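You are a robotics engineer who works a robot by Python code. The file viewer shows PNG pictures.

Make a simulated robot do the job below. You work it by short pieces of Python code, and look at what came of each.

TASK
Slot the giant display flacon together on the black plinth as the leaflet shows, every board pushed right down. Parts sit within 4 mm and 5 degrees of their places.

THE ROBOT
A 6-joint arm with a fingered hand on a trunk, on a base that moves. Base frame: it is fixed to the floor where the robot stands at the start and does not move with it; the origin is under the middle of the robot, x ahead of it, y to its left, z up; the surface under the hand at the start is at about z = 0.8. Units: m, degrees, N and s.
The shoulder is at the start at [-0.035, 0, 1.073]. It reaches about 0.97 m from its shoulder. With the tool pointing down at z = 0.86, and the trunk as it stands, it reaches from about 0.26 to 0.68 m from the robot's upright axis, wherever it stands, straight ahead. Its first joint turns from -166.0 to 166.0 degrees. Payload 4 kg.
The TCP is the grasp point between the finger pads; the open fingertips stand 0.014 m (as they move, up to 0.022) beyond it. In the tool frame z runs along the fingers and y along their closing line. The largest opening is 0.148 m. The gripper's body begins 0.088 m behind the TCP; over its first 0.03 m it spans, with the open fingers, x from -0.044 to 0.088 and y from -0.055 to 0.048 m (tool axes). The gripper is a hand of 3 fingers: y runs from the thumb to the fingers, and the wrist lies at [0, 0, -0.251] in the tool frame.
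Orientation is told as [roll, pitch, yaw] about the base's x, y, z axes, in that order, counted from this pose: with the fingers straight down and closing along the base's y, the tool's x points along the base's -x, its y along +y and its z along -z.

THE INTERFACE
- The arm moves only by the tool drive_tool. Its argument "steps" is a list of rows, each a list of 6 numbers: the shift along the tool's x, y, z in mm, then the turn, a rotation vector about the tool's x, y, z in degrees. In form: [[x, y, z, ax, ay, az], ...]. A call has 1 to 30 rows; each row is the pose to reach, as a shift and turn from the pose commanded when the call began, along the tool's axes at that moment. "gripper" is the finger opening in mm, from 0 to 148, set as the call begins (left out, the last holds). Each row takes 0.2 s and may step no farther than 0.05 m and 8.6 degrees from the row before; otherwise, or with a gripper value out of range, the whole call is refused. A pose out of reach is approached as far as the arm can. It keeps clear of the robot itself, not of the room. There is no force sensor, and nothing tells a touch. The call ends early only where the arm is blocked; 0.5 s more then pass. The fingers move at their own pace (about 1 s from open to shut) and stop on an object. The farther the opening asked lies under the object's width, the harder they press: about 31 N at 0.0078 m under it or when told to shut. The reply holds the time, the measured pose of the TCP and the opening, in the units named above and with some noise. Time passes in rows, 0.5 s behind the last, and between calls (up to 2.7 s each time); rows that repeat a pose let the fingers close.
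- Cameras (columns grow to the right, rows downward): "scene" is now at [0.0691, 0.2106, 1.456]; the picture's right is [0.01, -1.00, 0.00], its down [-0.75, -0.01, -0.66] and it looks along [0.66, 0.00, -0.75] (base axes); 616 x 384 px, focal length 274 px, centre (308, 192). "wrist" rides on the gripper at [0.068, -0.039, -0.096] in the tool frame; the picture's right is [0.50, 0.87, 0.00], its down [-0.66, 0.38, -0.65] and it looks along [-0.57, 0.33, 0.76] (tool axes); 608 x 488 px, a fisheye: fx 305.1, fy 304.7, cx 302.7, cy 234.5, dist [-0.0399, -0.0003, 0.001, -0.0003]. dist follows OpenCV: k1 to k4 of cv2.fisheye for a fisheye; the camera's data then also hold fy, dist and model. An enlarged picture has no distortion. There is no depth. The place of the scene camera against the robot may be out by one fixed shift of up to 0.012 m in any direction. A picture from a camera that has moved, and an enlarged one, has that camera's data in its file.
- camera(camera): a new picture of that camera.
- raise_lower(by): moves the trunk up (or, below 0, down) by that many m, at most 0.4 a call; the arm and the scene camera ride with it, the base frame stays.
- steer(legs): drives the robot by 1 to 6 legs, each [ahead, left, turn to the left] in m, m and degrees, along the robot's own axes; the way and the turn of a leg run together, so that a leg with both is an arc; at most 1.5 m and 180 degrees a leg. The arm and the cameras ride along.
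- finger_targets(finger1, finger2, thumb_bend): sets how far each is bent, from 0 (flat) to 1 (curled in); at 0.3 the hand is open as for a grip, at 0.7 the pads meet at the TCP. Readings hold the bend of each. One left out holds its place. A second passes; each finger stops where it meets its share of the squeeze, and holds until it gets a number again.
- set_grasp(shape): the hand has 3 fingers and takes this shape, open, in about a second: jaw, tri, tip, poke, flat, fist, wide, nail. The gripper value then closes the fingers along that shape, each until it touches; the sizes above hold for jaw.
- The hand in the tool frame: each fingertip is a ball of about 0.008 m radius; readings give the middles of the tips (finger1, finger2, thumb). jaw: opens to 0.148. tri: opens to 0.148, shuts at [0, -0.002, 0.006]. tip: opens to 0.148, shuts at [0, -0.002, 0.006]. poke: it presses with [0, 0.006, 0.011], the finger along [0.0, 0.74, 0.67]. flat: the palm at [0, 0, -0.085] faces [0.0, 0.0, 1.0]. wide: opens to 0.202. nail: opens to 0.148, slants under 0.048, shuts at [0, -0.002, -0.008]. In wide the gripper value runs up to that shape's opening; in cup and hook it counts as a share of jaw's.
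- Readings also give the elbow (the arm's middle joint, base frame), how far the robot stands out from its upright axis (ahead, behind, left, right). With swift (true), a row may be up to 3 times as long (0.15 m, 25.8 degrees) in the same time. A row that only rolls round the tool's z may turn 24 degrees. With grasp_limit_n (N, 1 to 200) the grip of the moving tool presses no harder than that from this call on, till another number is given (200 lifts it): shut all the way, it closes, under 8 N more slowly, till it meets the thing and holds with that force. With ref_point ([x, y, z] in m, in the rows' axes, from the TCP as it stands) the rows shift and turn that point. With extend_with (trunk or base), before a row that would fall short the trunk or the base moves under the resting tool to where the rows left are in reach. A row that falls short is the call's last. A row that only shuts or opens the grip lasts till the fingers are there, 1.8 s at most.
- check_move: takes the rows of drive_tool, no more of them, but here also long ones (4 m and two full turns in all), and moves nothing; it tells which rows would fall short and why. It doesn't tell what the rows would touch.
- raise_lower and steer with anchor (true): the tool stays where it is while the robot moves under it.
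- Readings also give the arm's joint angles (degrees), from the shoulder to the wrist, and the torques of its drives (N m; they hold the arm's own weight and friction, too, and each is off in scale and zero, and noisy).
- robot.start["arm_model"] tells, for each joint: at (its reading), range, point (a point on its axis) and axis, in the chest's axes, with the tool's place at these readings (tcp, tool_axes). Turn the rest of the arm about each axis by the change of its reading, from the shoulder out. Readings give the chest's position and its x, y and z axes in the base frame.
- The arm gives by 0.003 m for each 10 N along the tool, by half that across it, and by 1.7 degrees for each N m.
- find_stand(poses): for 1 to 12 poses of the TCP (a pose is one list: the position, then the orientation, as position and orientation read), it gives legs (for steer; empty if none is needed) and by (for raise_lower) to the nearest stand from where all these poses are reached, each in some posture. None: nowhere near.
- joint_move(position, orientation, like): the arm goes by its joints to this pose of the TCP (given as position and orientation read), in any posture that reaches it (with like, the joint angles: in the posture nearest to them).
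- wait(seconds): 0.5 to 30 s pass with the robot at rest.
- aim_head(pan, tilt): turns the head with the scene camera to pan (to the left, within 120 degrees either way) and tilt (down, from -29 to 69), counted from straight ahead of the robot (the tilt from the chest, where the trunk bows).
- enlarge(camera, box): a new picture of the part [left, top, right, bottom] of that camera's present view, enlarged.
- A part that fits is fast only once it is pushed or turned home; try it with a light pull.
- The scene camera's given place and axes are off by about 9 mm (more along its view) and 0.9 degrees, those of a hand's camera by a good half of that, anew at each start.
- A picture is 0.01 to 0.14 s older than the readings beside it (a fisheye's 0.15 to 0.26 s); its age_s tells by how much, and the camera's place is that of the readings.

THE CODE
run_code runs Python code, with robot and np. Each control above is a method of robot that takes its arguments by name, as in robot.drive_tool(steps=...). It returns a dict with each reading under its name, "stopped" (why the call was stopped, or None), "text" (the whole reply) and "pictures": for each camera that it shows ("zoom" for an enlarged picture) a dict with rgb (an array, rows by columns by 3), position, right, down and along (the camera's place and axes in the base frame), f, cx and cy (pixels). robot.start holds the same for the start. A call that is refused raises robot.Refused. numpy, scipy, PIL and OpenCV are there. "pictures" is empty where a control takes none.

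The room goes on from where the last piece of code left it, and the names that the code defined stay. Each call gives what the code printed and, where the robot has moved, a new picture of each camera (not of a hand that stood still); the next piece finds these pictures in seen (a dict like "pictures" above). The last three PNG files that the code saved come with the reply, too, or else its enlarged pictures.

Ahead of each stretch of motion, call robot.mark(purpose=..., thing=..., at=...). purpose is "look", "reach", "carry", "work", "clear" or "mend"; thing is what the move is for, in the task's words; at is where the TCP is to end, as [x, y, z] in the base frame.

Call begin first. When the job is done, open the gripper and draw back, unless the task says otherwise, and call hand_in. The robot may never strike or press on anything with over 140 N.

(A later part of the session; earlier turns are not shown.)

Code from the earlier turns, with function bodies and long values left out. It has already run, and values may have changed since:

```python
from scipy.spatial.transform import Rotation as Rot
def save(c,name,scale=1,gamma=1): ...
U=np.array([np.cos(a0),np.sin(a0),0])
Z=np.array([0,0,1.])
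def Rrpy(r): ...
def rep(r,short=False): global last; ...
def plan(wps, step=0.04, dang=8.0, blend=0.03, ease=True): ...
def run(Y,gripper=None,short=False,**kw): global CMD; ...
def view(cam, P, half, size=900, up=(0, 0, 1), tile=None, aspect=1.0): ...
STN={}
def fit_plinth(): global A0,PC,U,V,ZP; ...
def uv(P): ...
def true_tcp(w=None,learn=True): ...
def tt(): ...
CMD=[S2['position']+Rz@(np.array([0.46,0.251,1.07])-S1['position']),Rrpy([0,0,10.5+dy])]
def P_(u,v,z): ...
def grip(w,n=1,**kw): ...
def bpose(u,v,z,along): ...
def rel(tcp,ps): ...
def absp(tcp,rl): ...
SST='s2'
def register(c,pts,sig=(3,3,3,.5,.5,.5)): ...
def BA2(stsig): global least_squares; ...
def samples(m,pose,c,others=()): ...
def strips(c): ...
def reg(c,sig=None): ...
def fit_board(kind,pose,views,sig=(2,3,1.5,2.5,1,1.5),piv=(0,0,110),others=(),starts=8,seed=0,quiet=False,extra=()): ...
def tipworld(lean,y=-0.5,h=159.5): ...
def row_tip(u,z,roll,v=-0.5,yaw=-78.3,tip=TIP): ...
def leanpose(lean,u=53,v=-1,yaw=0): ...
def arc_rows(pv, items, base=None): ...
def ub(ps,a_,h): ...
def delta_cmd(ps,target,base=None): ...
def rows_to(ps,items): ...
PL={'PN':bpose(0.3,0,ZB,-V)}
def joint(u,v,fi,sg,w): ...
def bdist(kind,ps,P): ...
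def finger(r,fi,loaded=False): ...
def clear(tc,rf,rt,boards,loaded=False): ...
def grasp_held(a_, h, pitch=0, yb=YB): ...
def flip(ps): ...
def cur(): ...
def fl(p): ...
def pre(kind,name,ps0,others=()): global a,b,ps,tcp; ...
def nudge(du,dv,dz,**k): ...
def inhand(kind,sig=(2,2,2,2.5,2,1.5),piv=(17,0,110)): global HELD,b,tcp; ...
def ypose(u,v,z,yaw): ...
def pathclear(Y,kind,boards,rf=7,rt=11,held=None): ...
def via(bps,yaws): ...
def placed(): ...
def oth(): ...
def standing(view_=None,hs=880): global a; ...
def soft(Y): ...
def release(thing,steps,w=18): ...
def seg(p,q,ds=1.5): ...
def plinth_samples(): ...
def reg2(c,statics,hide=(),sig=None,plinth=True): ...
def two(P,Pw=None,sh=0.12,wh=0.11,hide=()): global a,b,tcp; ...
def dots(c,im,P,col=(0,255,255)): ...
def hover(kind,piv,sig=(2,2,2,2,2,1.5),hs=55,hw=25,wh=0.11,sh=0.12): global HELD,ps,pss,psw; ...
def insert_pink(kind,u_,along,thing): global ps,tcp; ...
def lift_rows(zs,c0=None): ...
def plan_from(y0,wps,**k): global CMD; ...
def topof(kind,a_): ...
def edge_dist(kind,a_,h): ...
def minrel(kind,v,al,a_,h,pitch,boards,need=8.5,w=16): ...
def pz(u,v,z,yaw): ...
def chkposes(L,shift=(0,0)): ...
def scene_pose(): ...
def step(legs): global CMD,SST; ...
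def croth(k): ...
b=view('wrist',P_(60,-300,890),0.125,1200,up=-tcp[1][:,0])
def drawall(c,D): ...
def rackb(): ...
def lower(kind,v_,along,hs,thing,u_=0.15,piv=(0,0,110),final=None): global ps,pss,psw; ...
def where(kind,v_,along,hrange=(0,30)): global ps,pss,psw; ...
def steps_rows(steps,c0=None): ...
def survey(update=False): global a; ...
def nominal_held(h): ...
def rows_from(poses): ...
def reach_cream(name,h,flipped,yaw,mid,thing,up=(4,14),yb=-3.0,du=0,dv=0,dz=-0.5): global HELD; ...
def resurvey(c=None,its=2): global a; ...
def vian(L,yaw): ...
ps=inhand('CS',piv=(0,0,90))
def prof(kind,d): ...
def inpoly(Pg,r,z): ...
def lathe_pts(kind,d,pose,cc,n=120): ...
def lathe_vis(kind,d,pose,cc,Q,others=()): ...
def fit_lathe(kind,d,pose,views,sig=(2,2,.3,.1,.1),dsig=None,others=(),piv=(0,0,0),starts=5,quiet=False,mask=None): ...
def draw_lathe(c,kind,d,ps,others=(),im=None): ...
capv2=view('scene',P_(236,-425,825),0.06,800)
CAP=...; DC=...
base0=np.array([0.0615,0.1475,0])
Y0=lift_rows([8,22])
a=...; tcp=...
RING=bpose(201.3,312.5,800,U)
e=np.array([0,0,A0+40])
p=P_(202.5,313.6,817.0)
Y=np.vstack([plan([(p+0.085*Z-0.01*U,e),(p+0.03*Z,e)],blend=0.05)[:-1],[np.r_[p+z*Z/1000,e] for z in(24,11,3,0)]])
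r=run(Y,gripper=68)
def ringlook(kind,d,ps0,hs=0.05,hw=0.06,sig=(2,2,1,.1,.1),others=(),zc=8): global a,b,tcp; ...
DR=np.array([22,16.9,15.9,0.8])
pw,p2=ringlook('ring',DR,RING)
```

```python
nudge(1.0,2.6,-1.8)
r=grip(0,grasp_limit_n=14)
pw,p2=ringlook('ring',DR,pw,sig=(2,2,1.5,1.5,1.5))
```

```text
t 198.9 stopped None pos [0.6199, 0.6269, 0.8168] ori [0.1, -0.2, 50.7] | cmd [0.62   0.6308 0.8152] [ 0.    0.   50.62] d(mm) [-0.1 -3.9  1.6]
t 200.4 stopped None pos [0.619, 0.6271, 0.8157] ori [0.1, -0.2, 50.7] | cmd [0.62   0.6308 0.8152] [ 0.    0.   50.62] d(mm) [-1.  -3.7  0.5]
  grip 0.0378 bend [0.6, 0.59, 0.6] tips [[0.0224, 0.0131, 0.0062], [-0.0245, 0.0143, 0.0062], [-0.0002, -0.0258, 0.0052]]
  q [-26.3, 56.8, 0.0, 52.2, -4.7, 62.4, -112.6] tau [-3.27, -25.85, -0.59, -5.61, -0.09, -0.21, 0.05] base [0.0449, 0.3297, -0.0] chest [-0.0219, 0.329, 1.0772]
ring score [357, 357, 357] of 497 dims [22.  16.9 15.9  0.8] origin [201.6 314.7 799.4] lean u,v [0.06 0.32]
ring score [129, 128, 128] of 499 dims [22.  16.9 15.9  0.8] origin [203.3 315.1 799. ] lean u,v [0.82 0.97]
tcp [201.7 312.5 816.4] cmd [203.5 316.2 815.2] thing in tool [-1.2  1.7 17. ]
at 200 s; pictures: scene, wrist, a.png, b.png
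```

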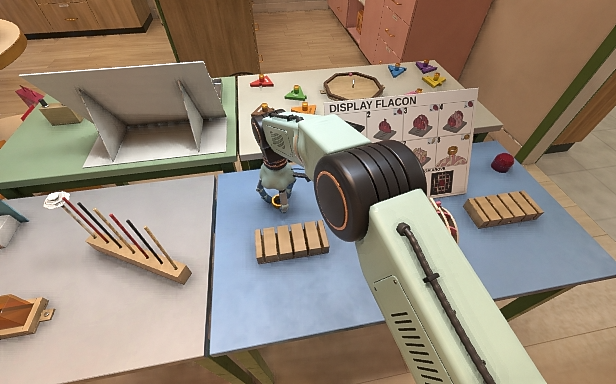

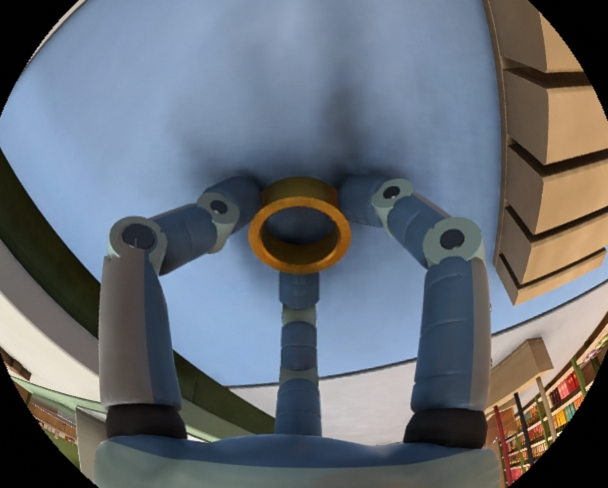

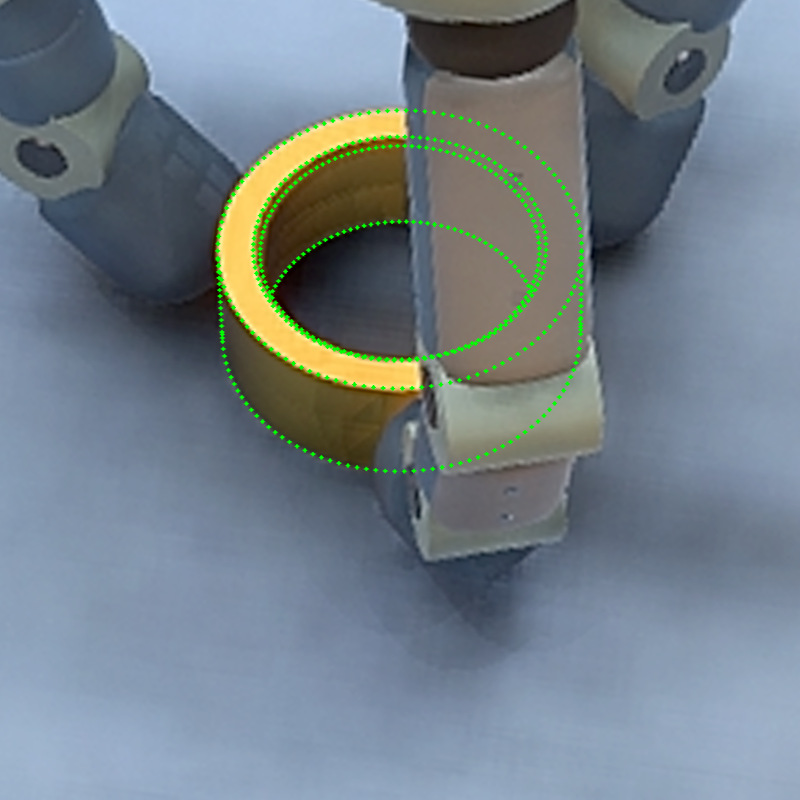

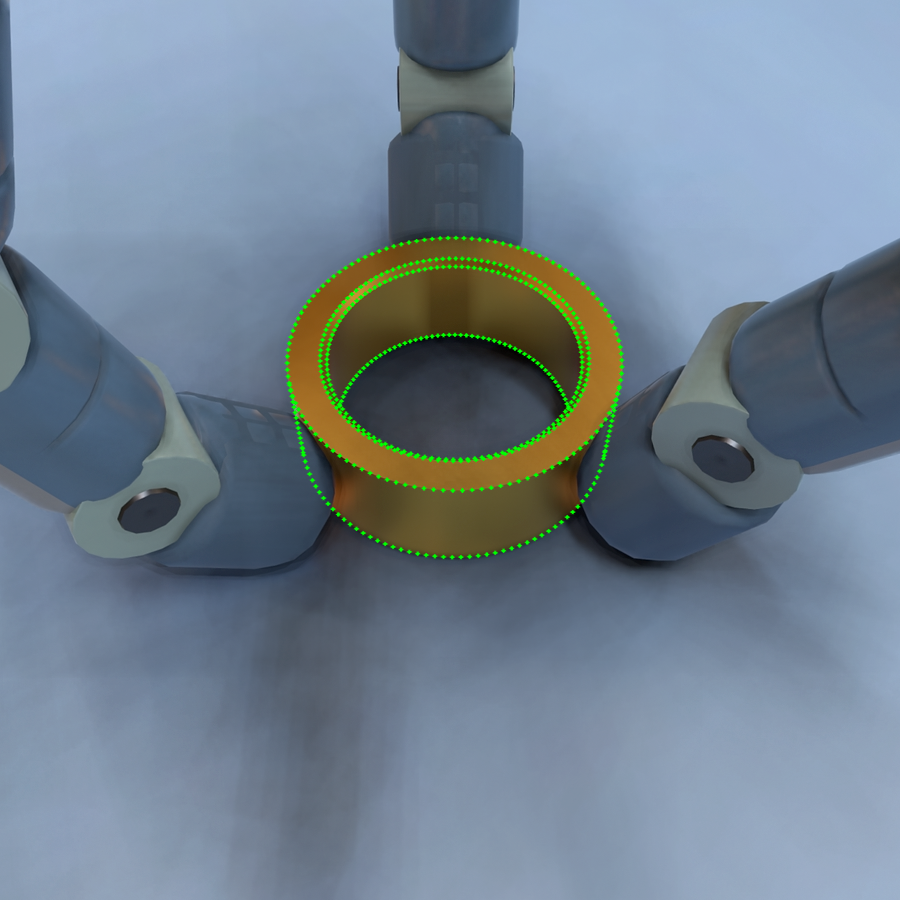

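```python
HR=rel(tcp,pw); e=np.array([0,0,A0+40]); R_=Rrpy(e)
NECK=(0.0,-0.55)
off=R_@HR[0]; p=P_(NECK[0]+1.0,NECK[1]+1.5,993)-off; print(uv(p))
Y0=lift_rows([1,6,20])
Y=np.vstack([Y0,soft(plan_from(Y0[-1],[(P_(190,313,885),e),(P_(110,270,960),e),(P_(8,40,1026),e),(p,e)],blend=0.06,ease=False,step=0.042))])
pathclear(Y,None,placed(),27,27); print(np.round([uv(y[:3]) for y in Y]).tolist())
robot.mark(purpose='carry',thing='gold ring',at=fl(p))
r=run(Y); rep(robot.wait(seconds=0.5),True)
def lhover(kind,d,zc=8,hs=0.075,hw=0.08,dz=-15,sig=(1.5,1.5,1.5,1,1),extra=None):
    global a,b,tcp,ps,psw,pss,HR
    tcp=true_tcp(learn=False); ps0=absp(tcp,HR); c=ps0[0]+dz*Z/1000
    a=view('scene',c,hs,1000); a['st']=SST; b=view('wrist',c,hw,1000); b['st']=None
    reg2(a,placed(),plinth=False); reg2(b,placed(),plinth=False)
    _,psw=fit_lathe(kind,d,ps0,[b],sig=sig,piv=(0,0,zc),others=oth()); _,pss=fit_lathe(kind,d,psw,[a],sig=(1,1,1,.5,.5),piv=(0,0,zc),others=oth())
    _,ps=fit_lathe(kind,d,psw,[a,b],sig=(1,1,1.5,.7,.7),piv=(0,0,zc),others=oth())
    save(dots(a,draw_lathe(a,kind,d,ps,oth()),a['regP']),'a.png'); save(dots(b,draw_lathe(b,kind,d,ps,oth()),b['regP']),'b.png')
    print('neck top centre',[uv(PL[k][0]+0.164*PL[k][1][:,2]) for k in('PN','CN')],'cmd',uv(CMD[0]))
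lhover('ring',DR)
```

```text
[   1.2   -1.2 1010. ]
clearance board/hand/lowest z: [(0, 243, 0), (0, 243, 0), (0, 243, 0), (0, 242, 0), (0, 230, 0), (0, 214, 0), (0, 195, 0), (0, 170, 0), (0, 140, 0), (0, 113, 0), (0, 91, 0), (0, 75, 0), (0, 49, 0), (0, 27, 0), (0, 17, 0), (0, 15, 0)]
[[204.0, 316.0, 816.0], [204.0, 316.0, 821.0], [204.0, 316.0, 835.0], [192.0, 313.0, 872.0], [171.0, 302.0, 902.0], [145.0, 289.0, 927.0], [120.0, 269.0, 950.0], [99.0, 241.0, 966.0], [83.0, 208.0, 978.0], [67.0, 174.0, 988.0], [52.0, 140.0, 997.0], [37.0, 105.0, 1007.0], [22.0, 71.0, 1016.0], [8.0, 35.0, 1021.0], [3.0, 10.0, 1013.0], [1.0, -1.0, 1010.0]]
t 204.8 stopped None pos [0.4799, 0.2793, 1.0106] ori [0.1, -0.2, 50.7] | cmd [0.4796 0.2816 1.01  ] [ 0.    0.   50.62] d(mm) [ 0.3 -2.3  0.6]
  grip 0.0385 bend [0.61, 0.59, 0.6] tips [[0.0224, 0.0131, 0.0062], [-0.0254, 0.0141, 0.0057], [-0.0002, -0.0258, 0.0052]]
  q [6.5, 9.9, 0.0, 102.6, 1.4, 58.0, -148.0] tau [-0.45, -15.13, -0.9, -5.76, -0.05, -0.22, -0.01] base [0.0449, 0.3297, -0.0] chest [-0.022, 0.329, 1.0772]
t 205.3 stopped None pos [0.4799, 0.2789, 1.0106] ori [0.1, -0.2, 50.7] | cmd [0.4796 0.2816 1.01  ] [ 0.    0.   50.62] d(mm) [ 0.3 -2.7  0.6]
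scene reg [ 1.1   0.31  0.07 -0.03  0.05 -0.05] score 1065 from 1059 of 1842
wrist reg [ 1.56 -0.54 -1.13  0.08 -0.03 -0.13] score 1170 from 211 of 2389
ring score [347, 347, 347] of 496 dims [22.  16.9 15.9  0.8] origin [  1.4  -1.7 994. ] lean u,v [ 0.53 -0.16]
ring score [288, 288, 288] of 494 dims [22.  16.9 15.9  0.8] origin [  1.8  -2.1 993.6] lean u,v [ 0.72 -0.12]
ring score [630, 630, 630] of 990 dims [22.  16.9 15.9  0.8] origin [  1.4  -1.8 994.1] lean u,v [ 0.74 -0.17]
neck top centre [array([ -0.1,  -0.4, 984. ]), array([ -0.2,  -0.7, 984. ])] cmd [   1.2   -1.2 1010. ]
at 205 s; pictures: scene, wrist, a.png, b.png
```

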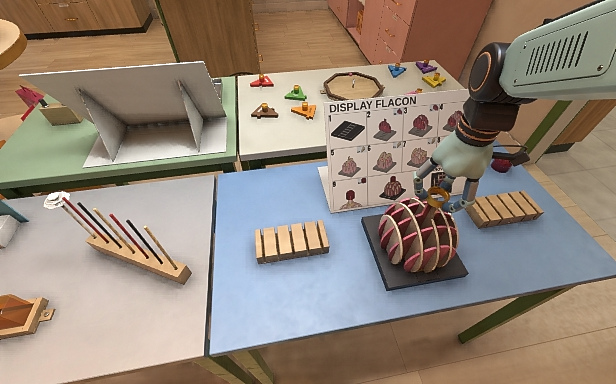

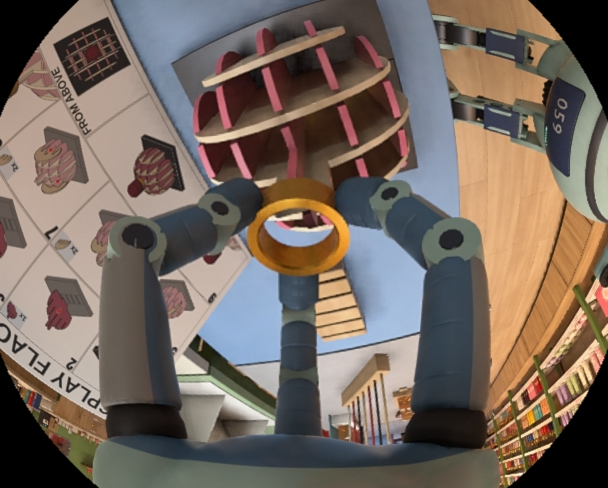

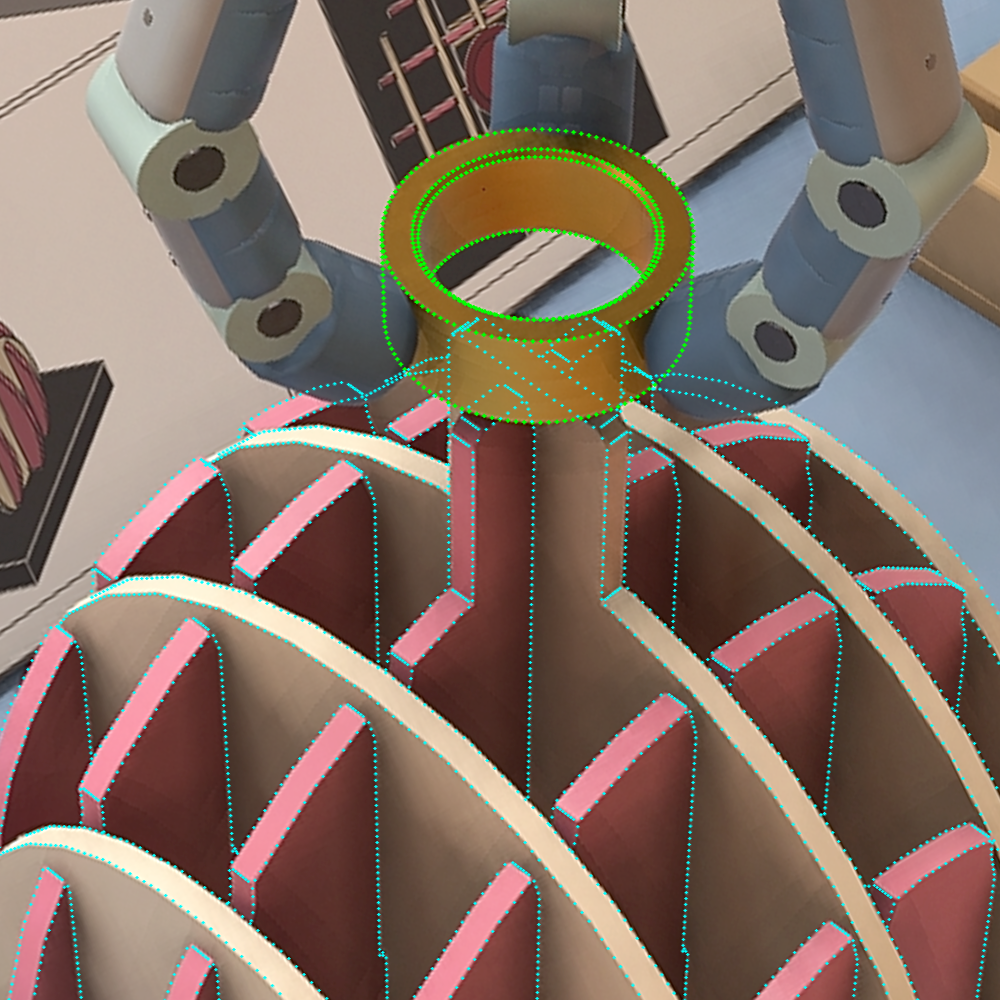

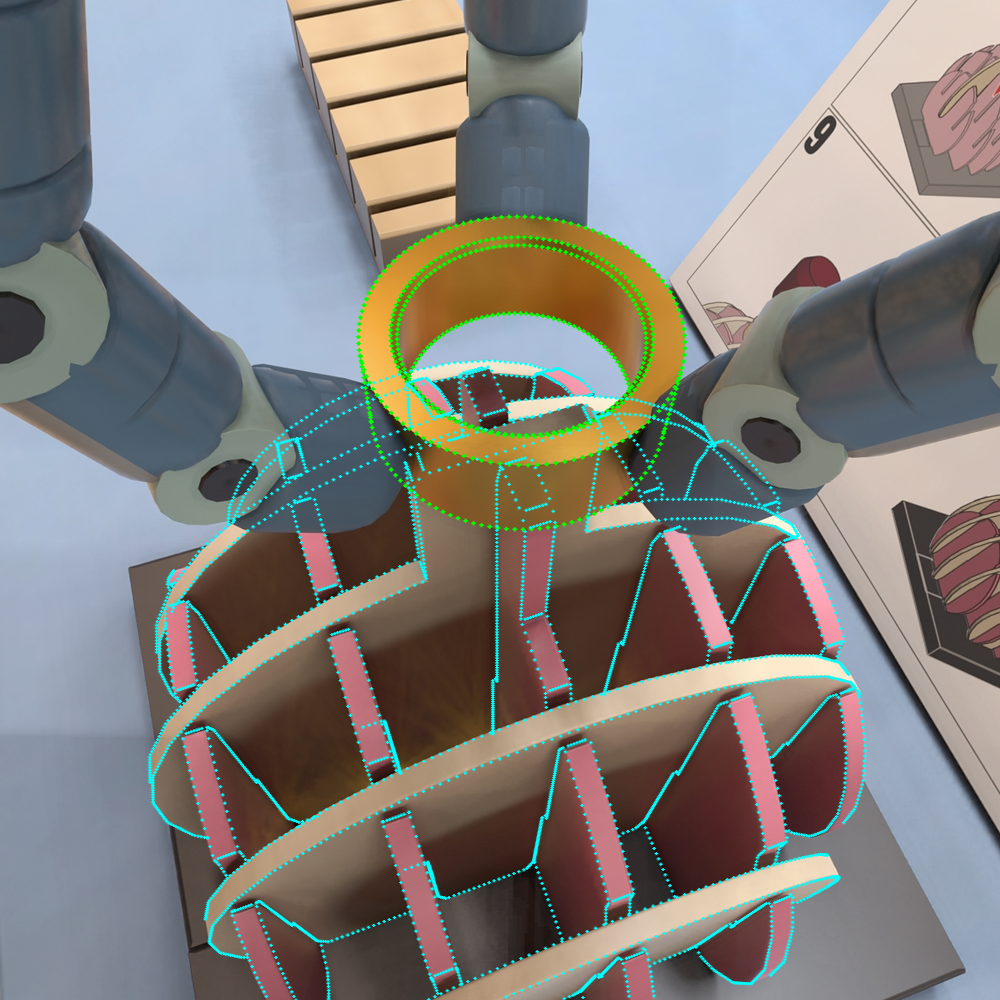

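```python
def lrows(ps,zs,u_,v_):
    ax=ps[1][:,2]; rv=np.cross(ax,Z); dR=Rot.from_rotvec(rv).as_matrix()
    return rows_to(ps,[(P_(u_,v_,z),dR@ps[1]) for z in zs])
Y=lrows(ps,(992.5,990,987,984,981,977,971,963,955,950,947.5,946.5),-0.2,-0.45); pathclear(Y,None,placed(),27,27)
robot.mark(purpose='carry',thing='gold ring',at=fl(Y[-1][:3]))
r=run(Y)
lhover('ring',DR,dz=0,sig=(1,1,2,1,1))
```

```text
clearance board/hand/lowest z: [(0, 14, 0), (0, 12, 0), (0, 9, 0), (0, 7, 0), (0, 5, 0), (0, 3, 0), (0, 2, 0), (0, 2, 0), (0, 2, 0), (0, 2, 0), (0, 2, 0), (0, 2, 0)]
t 207.8 stopped None pos [0.4778, 0.2798, 0.9647] ori [-0.5, -0.6, 50.8] | cmd [0.4776 0.2826 0.9624] [-0.61 -0.46 50.63] d(mm) [ 0.2 -2.8  2.3]
  grip 0.0385 bend [0.61, 0.59, 0.6] tips [[0.0222, 0.0128, 0.0048], [-0.0254, 0.0141, 0.0057], [-0.0002, -0.0258, 0.0052]]
  q [6.5, 12.6, 0.0, 107.1, 1.7, 49.9, -148.2] tau [-1.21, -13.17, -0.78, -4.24, -0.04, -0.34, 0.05] base [0.0448, 0.3297, -0.0] chest [-0.0221, 0.329, 1.0772]
scene reg [ 1.19  0.3  -0.01 -0.03  0.05 -0.06] score 1124 from 1095 of 2088
wrist reg [ 0.14 -0.27 -0.46  0.15  0.02 -0.11] score 1004 from 879 of 2028
ring score [191, 191, 191] of 309 dims [22.  16.9 15.9  0.8] origin [ -0.3  -1.  948.3] lean u,v [0.19 0.37]
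ring score [210, 210, 210] of 368 dims [22.  16.9 15.9  0.8] origin [ -0.1  -1.  948. ] lean u,v [ 0.46 -0.16]
ring score [401, 401, 401] of 677 dims [22.  16.9 15.9  0.8] origin [ -0.3  -0.8 948.3] lean u,v [ 0.41 -0.1 ]
neck top centre [array([ -0.1,  -0.4, 984. ]), array([ -0.2,  -0.7, 984. ])] cmd [ -0.6   0.2 962.4]
at 208 s; pictures: scene, wrist, a.png, b.png
```

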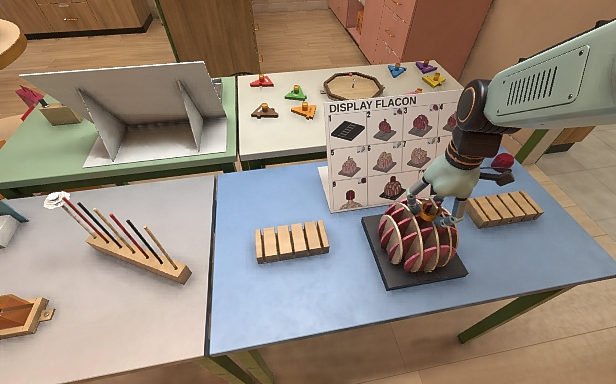

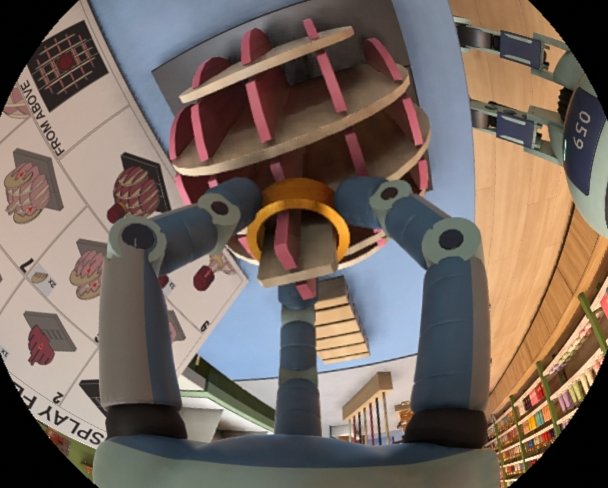

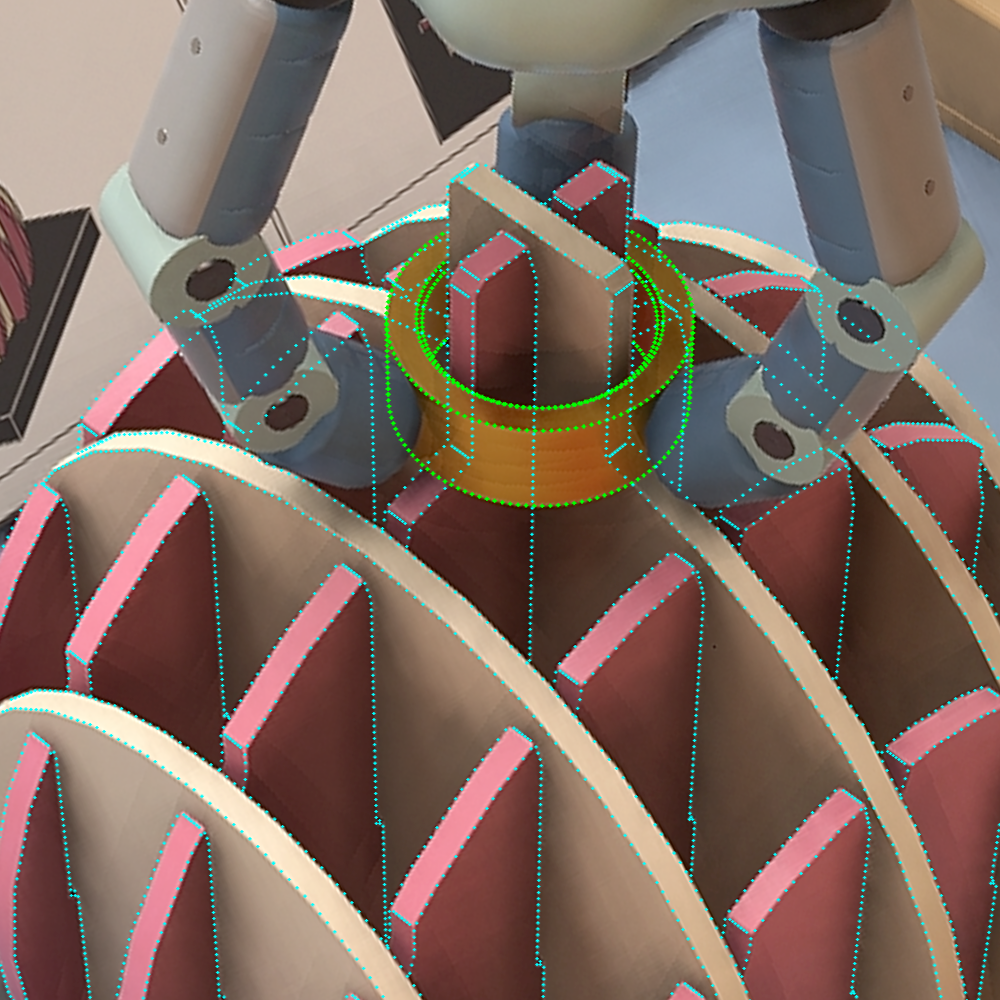

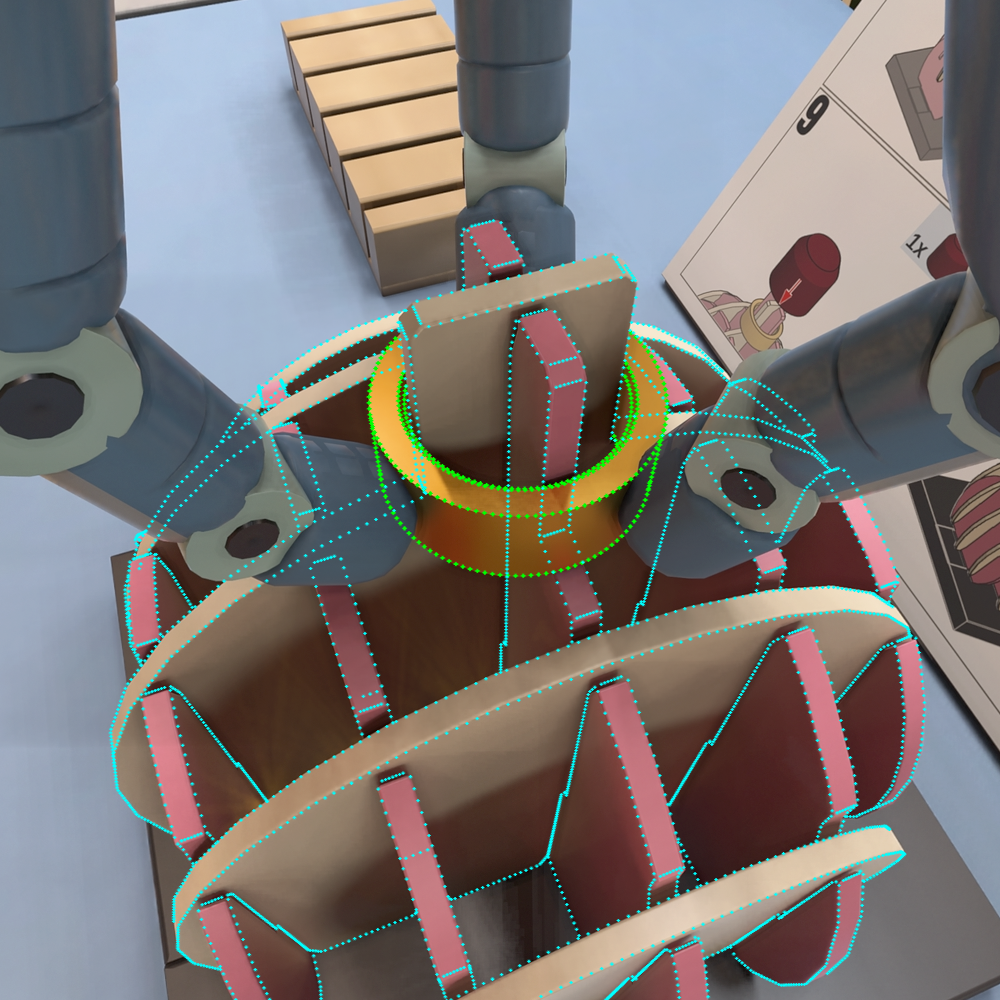

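```python
RINGP=ps; e=np.array([0,0,A0+40])
Y0=lift_rows([0.5,5,18])
Y=np.vstack([Y0,plan_from(Y0[-1],[(P_(0,0,1022),e),(P_(70,-5,1038),e)],blend=0.025,ease=True)])
pathclear(Y,None,placed(),48,48)
robot.mark(purpose='clear',thing='gold ring',at=fl(Y[-1][:3]))
r=run(Y,gripper=80)
if not r['stopped']:
    a=view('scene',P_(0,0,950),0.07,900); a['st']=SST; reg2(a,placed(),plinth=False)
    _,RINGP=fit_lathe('ring',DR,RINGP,[a],sig=(.5,.5,1.5,1,1),piv=(0,0,8),others=oth()); save(draw_lathe(a,'ring',DR,RINGP,oth()),'a.png')
    ok=abs(uv(RINGP[0])[2]-948.4)<2
    if ok:
        robot.mark(purpose='reach',thing='dark red cap',at=fl(P_(230,-420,835)))
        r=step([[0.077,-0.41,0.0]]); tcp=tt()
```

```text
clearance board/hand/lowest z: [(0, 9, 0), (0, 10, 0), (0, 15, 0), (0, 23, 0), (0, 24, 0), (0, 31, 0), (0, 38, 0)]
t 210.5 stopped None pos [0.5469, 0.2858, 1.0392] ori [0.0, -0.1, 50.9] | cmd [0.548  0.2905 1.038 ] [ 0.    0.   50.62] d(mm) [-1.1 -4.7  1.2]
  grip 0.0797 bend [0.49, 0.49, 0.48] tips [[0.0413, 0.0237, 0.0058], [-0.0413, 0.0236, 0.0059], [-0.0001, -0.0478, 0.0056]]
  q [4.9, 17.9, 0.0, 85.0, 1.0, 67.4, -146.0] tau [-0.45, -18.45, -0.62, -6.11, 0.02, -0.31, 0.03] base [0.0448, 0.3297, -0.0] chest [-0.022, 0.3289, 1.0772]
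scene reg [ 1.16  0.35 -0.01 -0.03  0.05 -0.06] score 1161 from 1158 of 1869
ring score [245, 245, 244] of 368 dims [22.  16.9 15.9  0.8] origin [ -0.2  -0.7 948.3] lean u,v [ 0.44 -0.19]
camera moved [ 0.0769 -0.4089 -0.0001] turn 0.01
t 214.8 stopped None pos [0.6248, -0.1233, 1.0393] ori [-0.1, -0.1, 50.9] | cmd [ 0.6249 -0.1183  1.0379] [ 0.    0.   50.63] d(mm) [-0.1 -5.   1.4]
  grip 0.0797 bend [0.49, 0.49, 0.48] tips [[0.0413, 0.0237, 0.0058], [-0.0413, 0.0236, 0.0059], [-0.0001, -0.0478, 0.0056]]
  q [4.9, 17.7, 0.0, 85.2, 1.0, 67.3, -146.0] tau [-0.99, -18.41, -0.71, -5.99, -0.14, -0.28, 0.05] base [0.1185, -0.0761, 0.2] chest [0.0571, -0.08, 1.0777]
true tcp uvz [  68.5 -425.3 1039.9] rpy [-0.06 -0.14 50.78] | minus cmd (u,v,z mm) [-1.7 -4.3  2. ] [ 0.07 -0.14  0.15]
at 215 s; pictures: scene, wrist, a.png
```

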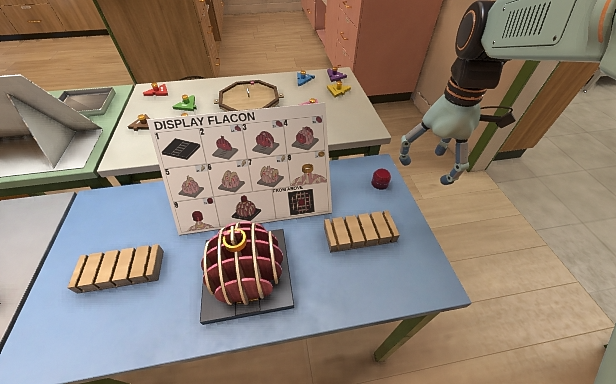

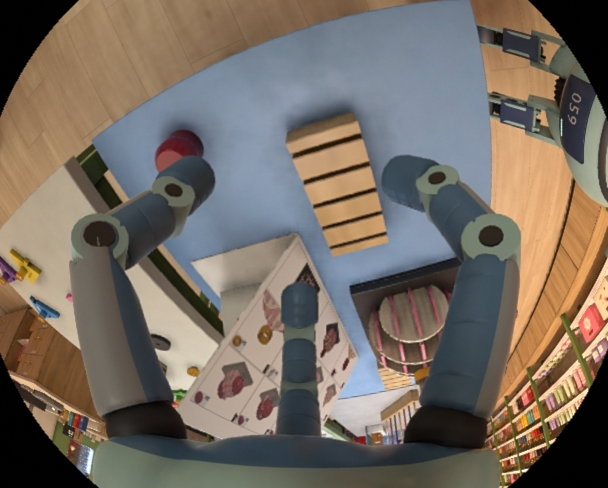

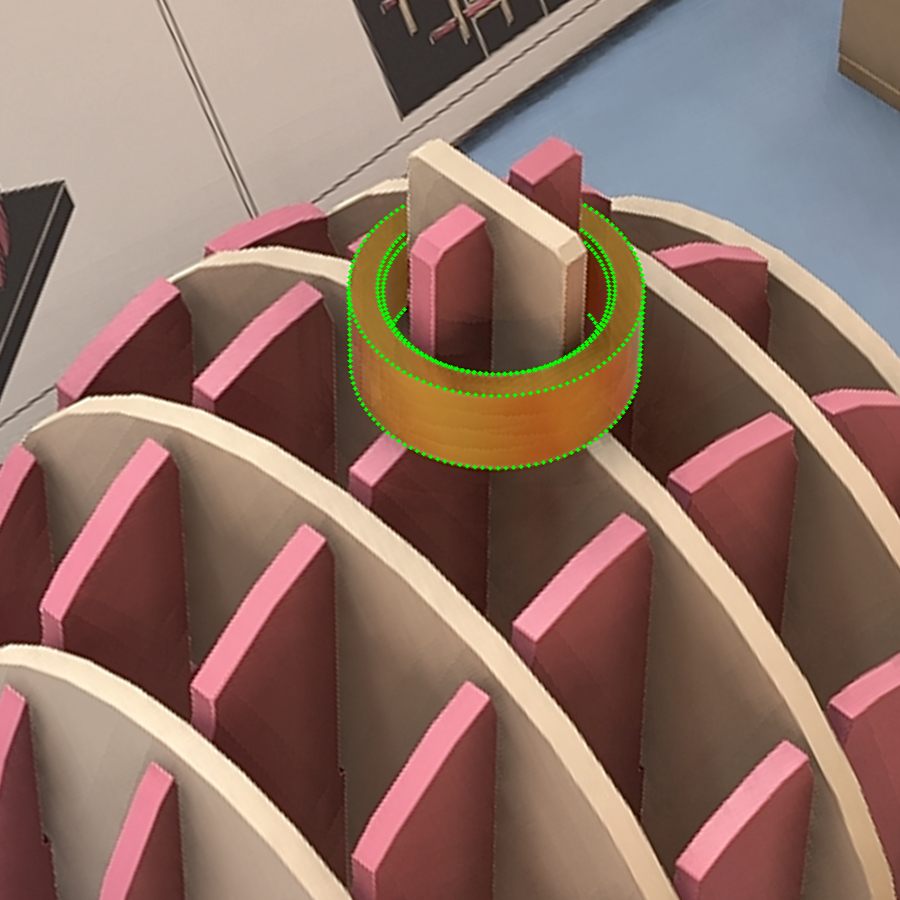

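```python
a=view('scene',P_(0,0,885),0.145,1100); a['st']=SST; STN[SST]=STN['s4'].copy()*0.7
reg2(a,placed(),sig=(1,1,1,.08,.08,.08)); STN[SST]=STN[a['st']].copy()
save(dots(a,(255*(a['rgb']/255.)**.8).astype(np.uint8),a['regP']),'a.png')
capv3=view('scene',P_(230,-420,822),0.055,800); capv3['st']=SST
DC3,CAP3=fit_lathe('cap',DC,CAP,[capv3],sig=(2,2,.2,.05,.05),dsig=(.3,.3,.5,.5,.5))
DC,CAP=fit_lathe('cap',DC3,CAP3,[capv3,capv2],sig=(1,1,.2,.05,.05),dsig=(.3,.3,.5,.5,.5))
save(draw_lathe(capv3,'cap',DC,CAP),'b.png')
chkposes([(220,-420,920,A0+40),(232,-417,828,A0+40),(220,-417,900,A0+40),(80,-300,1020,A0+40),(0,0,1040,A0+40)])
```

```text
scene reg [ 0.44 -1.07  0.37  0.06  0.05 -0.04] score 2170 from 1757 of 3405
cap score [188, 183, 183] of 388 dims [26.8  20.14 44.41 34.91 22.34] origin [ 228.7 -420.1  799.7] lean u,v [-0.01 -0.02]
cap score [271, 270, 270] of 771 dims [26.79 19.68 44.9  34.87 22.22] origin [ 228.9 -420.2  799.5] lean u,v [ 0.   -0.01]
every row is in reach
fingertips at the last pose, as now bent (base frame): [[0.432, 0.26, 1.035], [0.483, 0.324, 1.035], [0.513, 0.246, 1.035]]
at 215 s; pictures: scene, wrist, a.png, b.png
```

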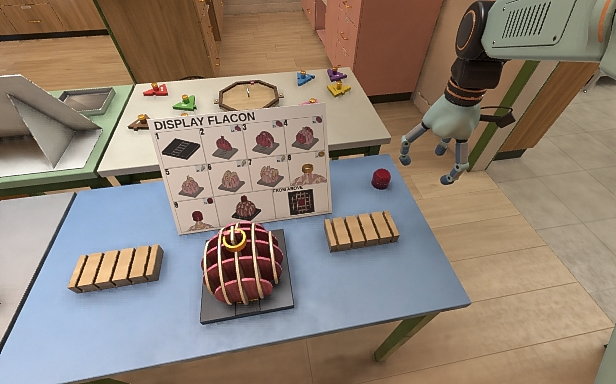

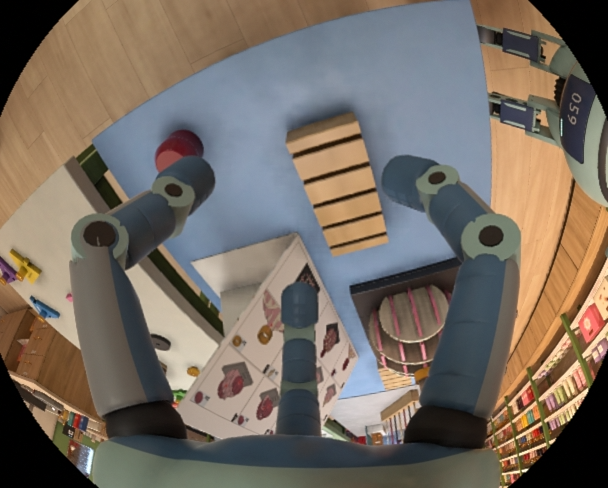

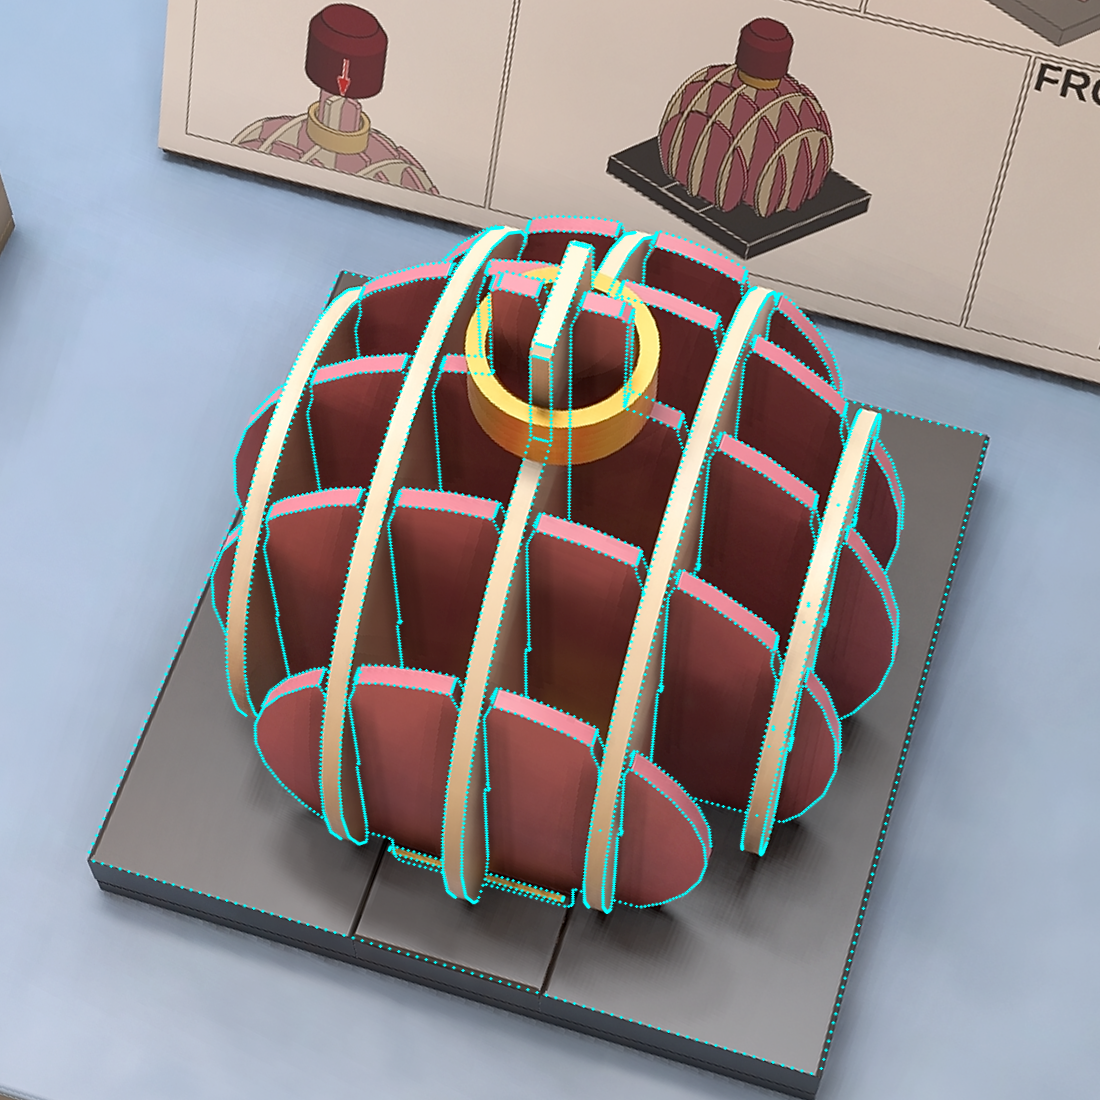

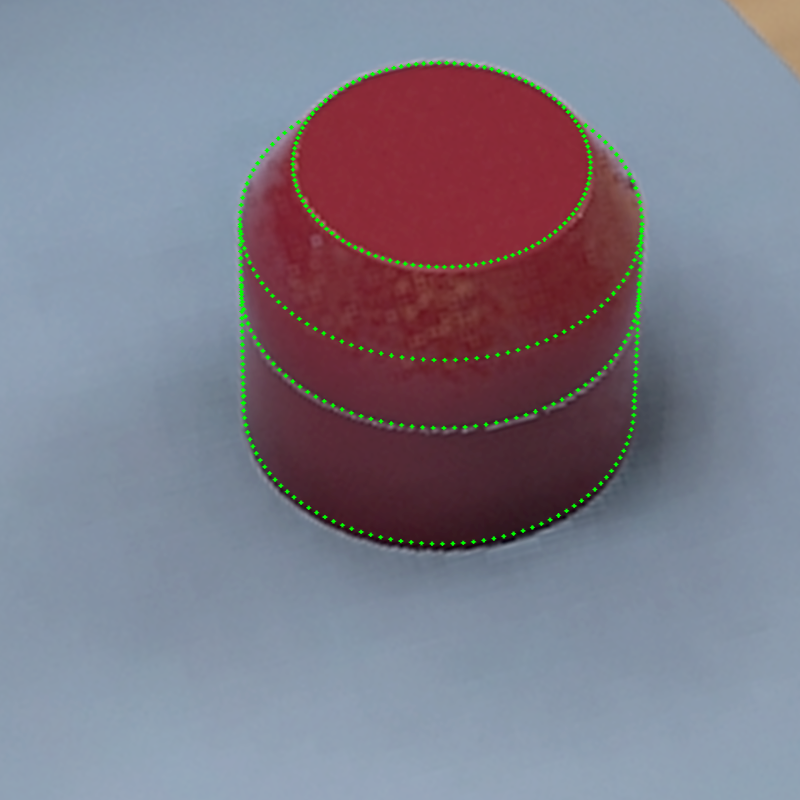

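```python
DC=np.array([26.9,19.8,45.5,35.3,22.8]); CAP=bpose(229.2,-420.1,799.6,U); p=P_(230.4,-416.7,820.5)
Y=np.vstack([plan([(p+0.115*Z-0.012*U,e),(p+0.055*Z,e)],blend=0.05)[:-1],[np.r_[p+z*Z/1000,e] for z in(48,28,12,3,0)]])
print(np.round([uv(y[:3]) for y in Y]).tolist())
robot.mark(purpose='reach',thing='dark red cap',at=fl(p))
r=run(Y)
pw,p2=ringlook('cap',DC,CAP,hs=0.06,hw=0.06,zc=22)
```

```text
[[88.0, -420.0, 1026.0], [121.0, -420.0, 1003.0], [153.0, -419.0, 980.0], [186.0, -418.0, 958.0], [214.0, -417.0, 930.0], [227.0, -417.0, 893.0], [230.0, -417.0, 868.0], [230.0, -417.0, 848.0], [230.0, -417.0, 832.0], [230.0, -417.0, 824.0], [230.0, -417.0, 820.0]]
t 217.2 stopped None pos [0.7811, -0.0893, 0.8214] ori [-0.1, -0.1, 50.9] | cmd [ 0.7815 -0.0845  0.8205] [ 0.    0.   50.62] d(mm) [-0.4 -4.8  0.9]
  grip 0.0797 bend [0.49, 0.49, 0.48] tips [[0.0413, 0.0237, 0.0058], [-0.0413, 0.0236, 0.0059], [-0.0001, -0.0478, 0.0056]]
  q [0.7, 58.8, 0.0, 44.8, 0.2, 66.6, -141.5] tau [-0.92, -26.87, -0.93, -5.71, -0.09, -0.33, 0.03] base [0.1185, -0.0763, 0.2] chest [0.0557, -0.0812, 1.0782]
cap score [241, 241, 241] of 357 dims [26.9 19.8 45.5 35.3 22.8] origin [ 227.6 -419.7  798.4] lean u,v [-0.02  0.07]
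cap score [173, 173, 173] of 390 dims [26.9 19.8 45.5 35.3 22.8] origin [ 227.8 -419.8  799.7] lean u,v [-0.    0.03]
tcp [ 227.7 -420.8  822.4] cmd [ 230.4 -416.7  820.5] thing in tool [-0.6  0.9 24. ]
at 217 s; pictures: scene, wrist, a.png, b.png
```

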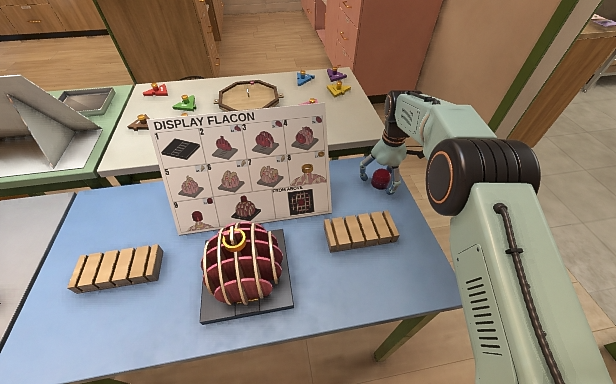

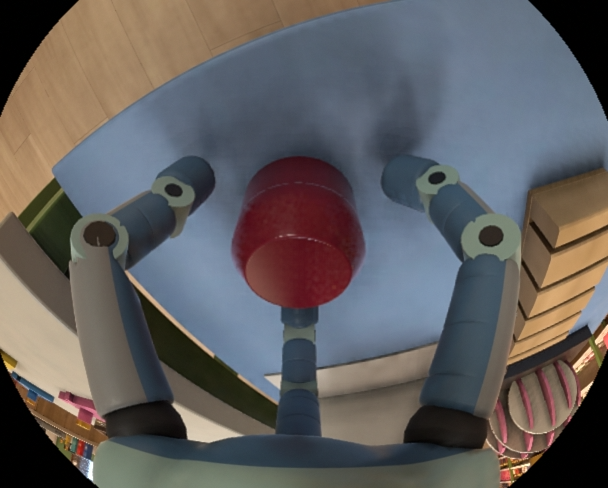

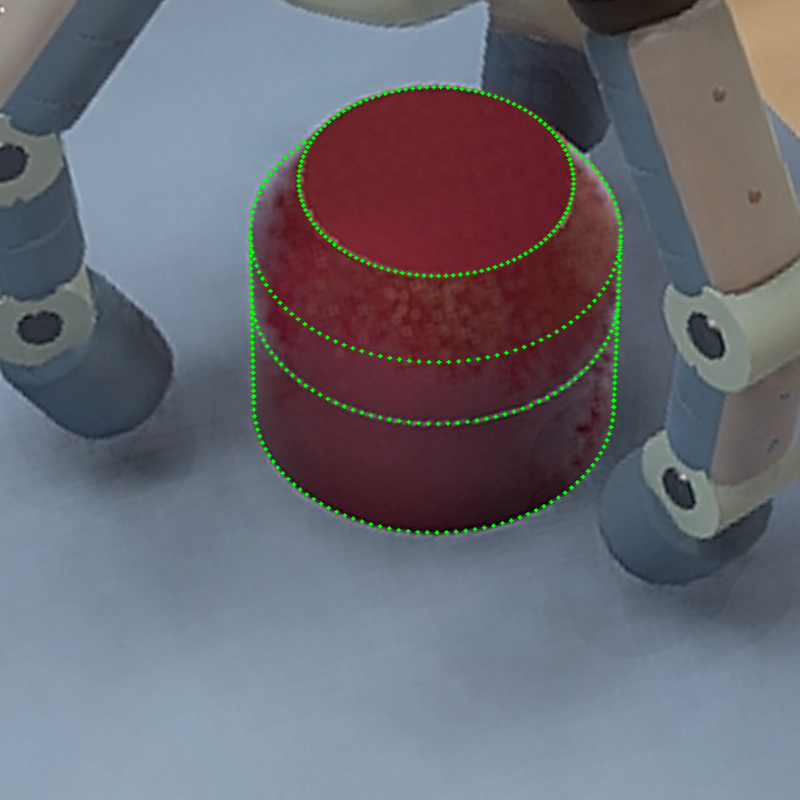

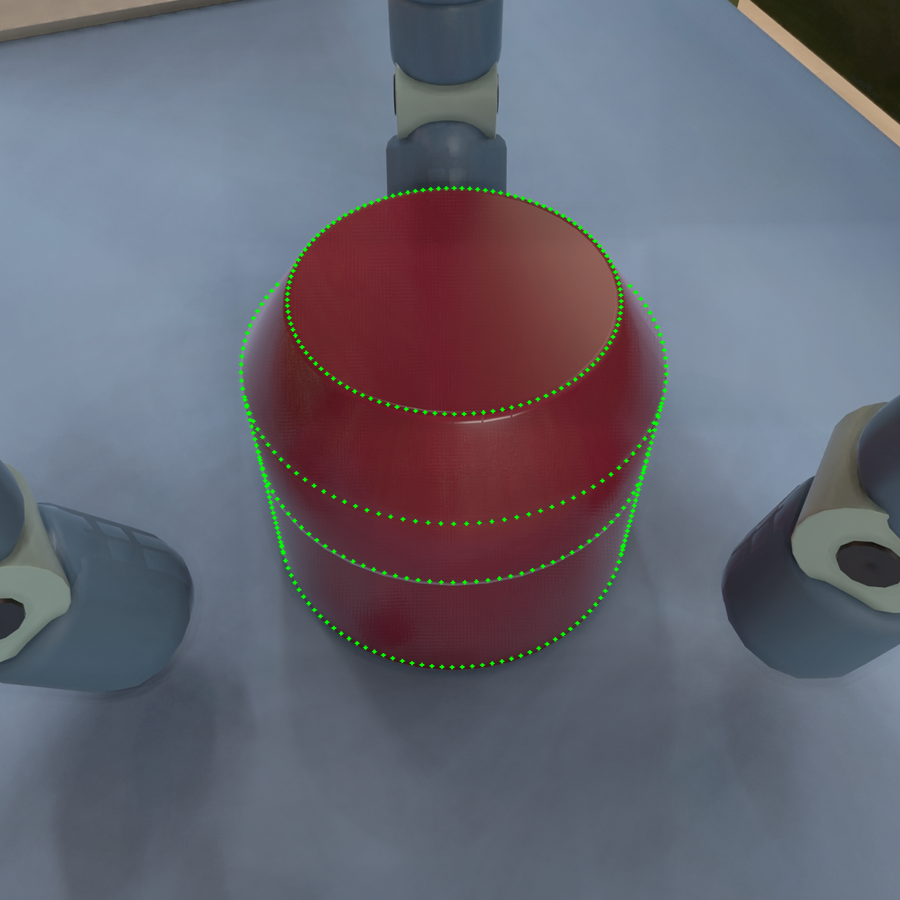

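```python
r=grip(0,grasp_limit_n=16)
pw,p2=ringlook('cap',DC,pw,hs=0.06,hw=0.06,zc=18,sig=(2,2,1.5,1.5,1.5))
```

```text
t 219.0 stopped None pos [0.781, -0.0893, 0.8214] ori [-0.1, -0.1, 50.9] | cmd [ 0.7815 -0.0845  0.8205] [ 0.    0.   50.62] d(mm) [-0.5 -4.8  0.9]
  grip 0.048 bend [0.57, 0.56, 0.58] tips [[0.0268, 0.017, 0.0053], [-0.029, 0.0169, 0.0056], [0.0001, -0.029, 0.0051]]
  q [0.6, 58.8, 0.0, 44.8, 0.2, 66.6, -141.5] tau [-1.26, -26.97, -1.4, -6.19, -0.09, -0.19, 0.0] base [0.1185, -0.0763, 0.2] chest [0.0557, -0.0812, 1.0782]
cap score [198, 198, 198] of 355 dims [26.9 19.8 45.5 35.3 22.8] origin [ 226.3 -418.8  800.6] lean u,v [-0.2   1.13]
cap score [152, 152, 152] of 390 dims [26.9 19.8 45.5 35.3 22.8] origin [ 228.8 -419.6  798.4] lean u,v [-0.37  1.37]
tcp [ 227.6 -420.8  822.4] cmd [ 230.4 -416.7  820.5] thing in tool [-0.2  2.5 21.8]
at 219 s; pictures: scene, wrist, a.png, b.png
```

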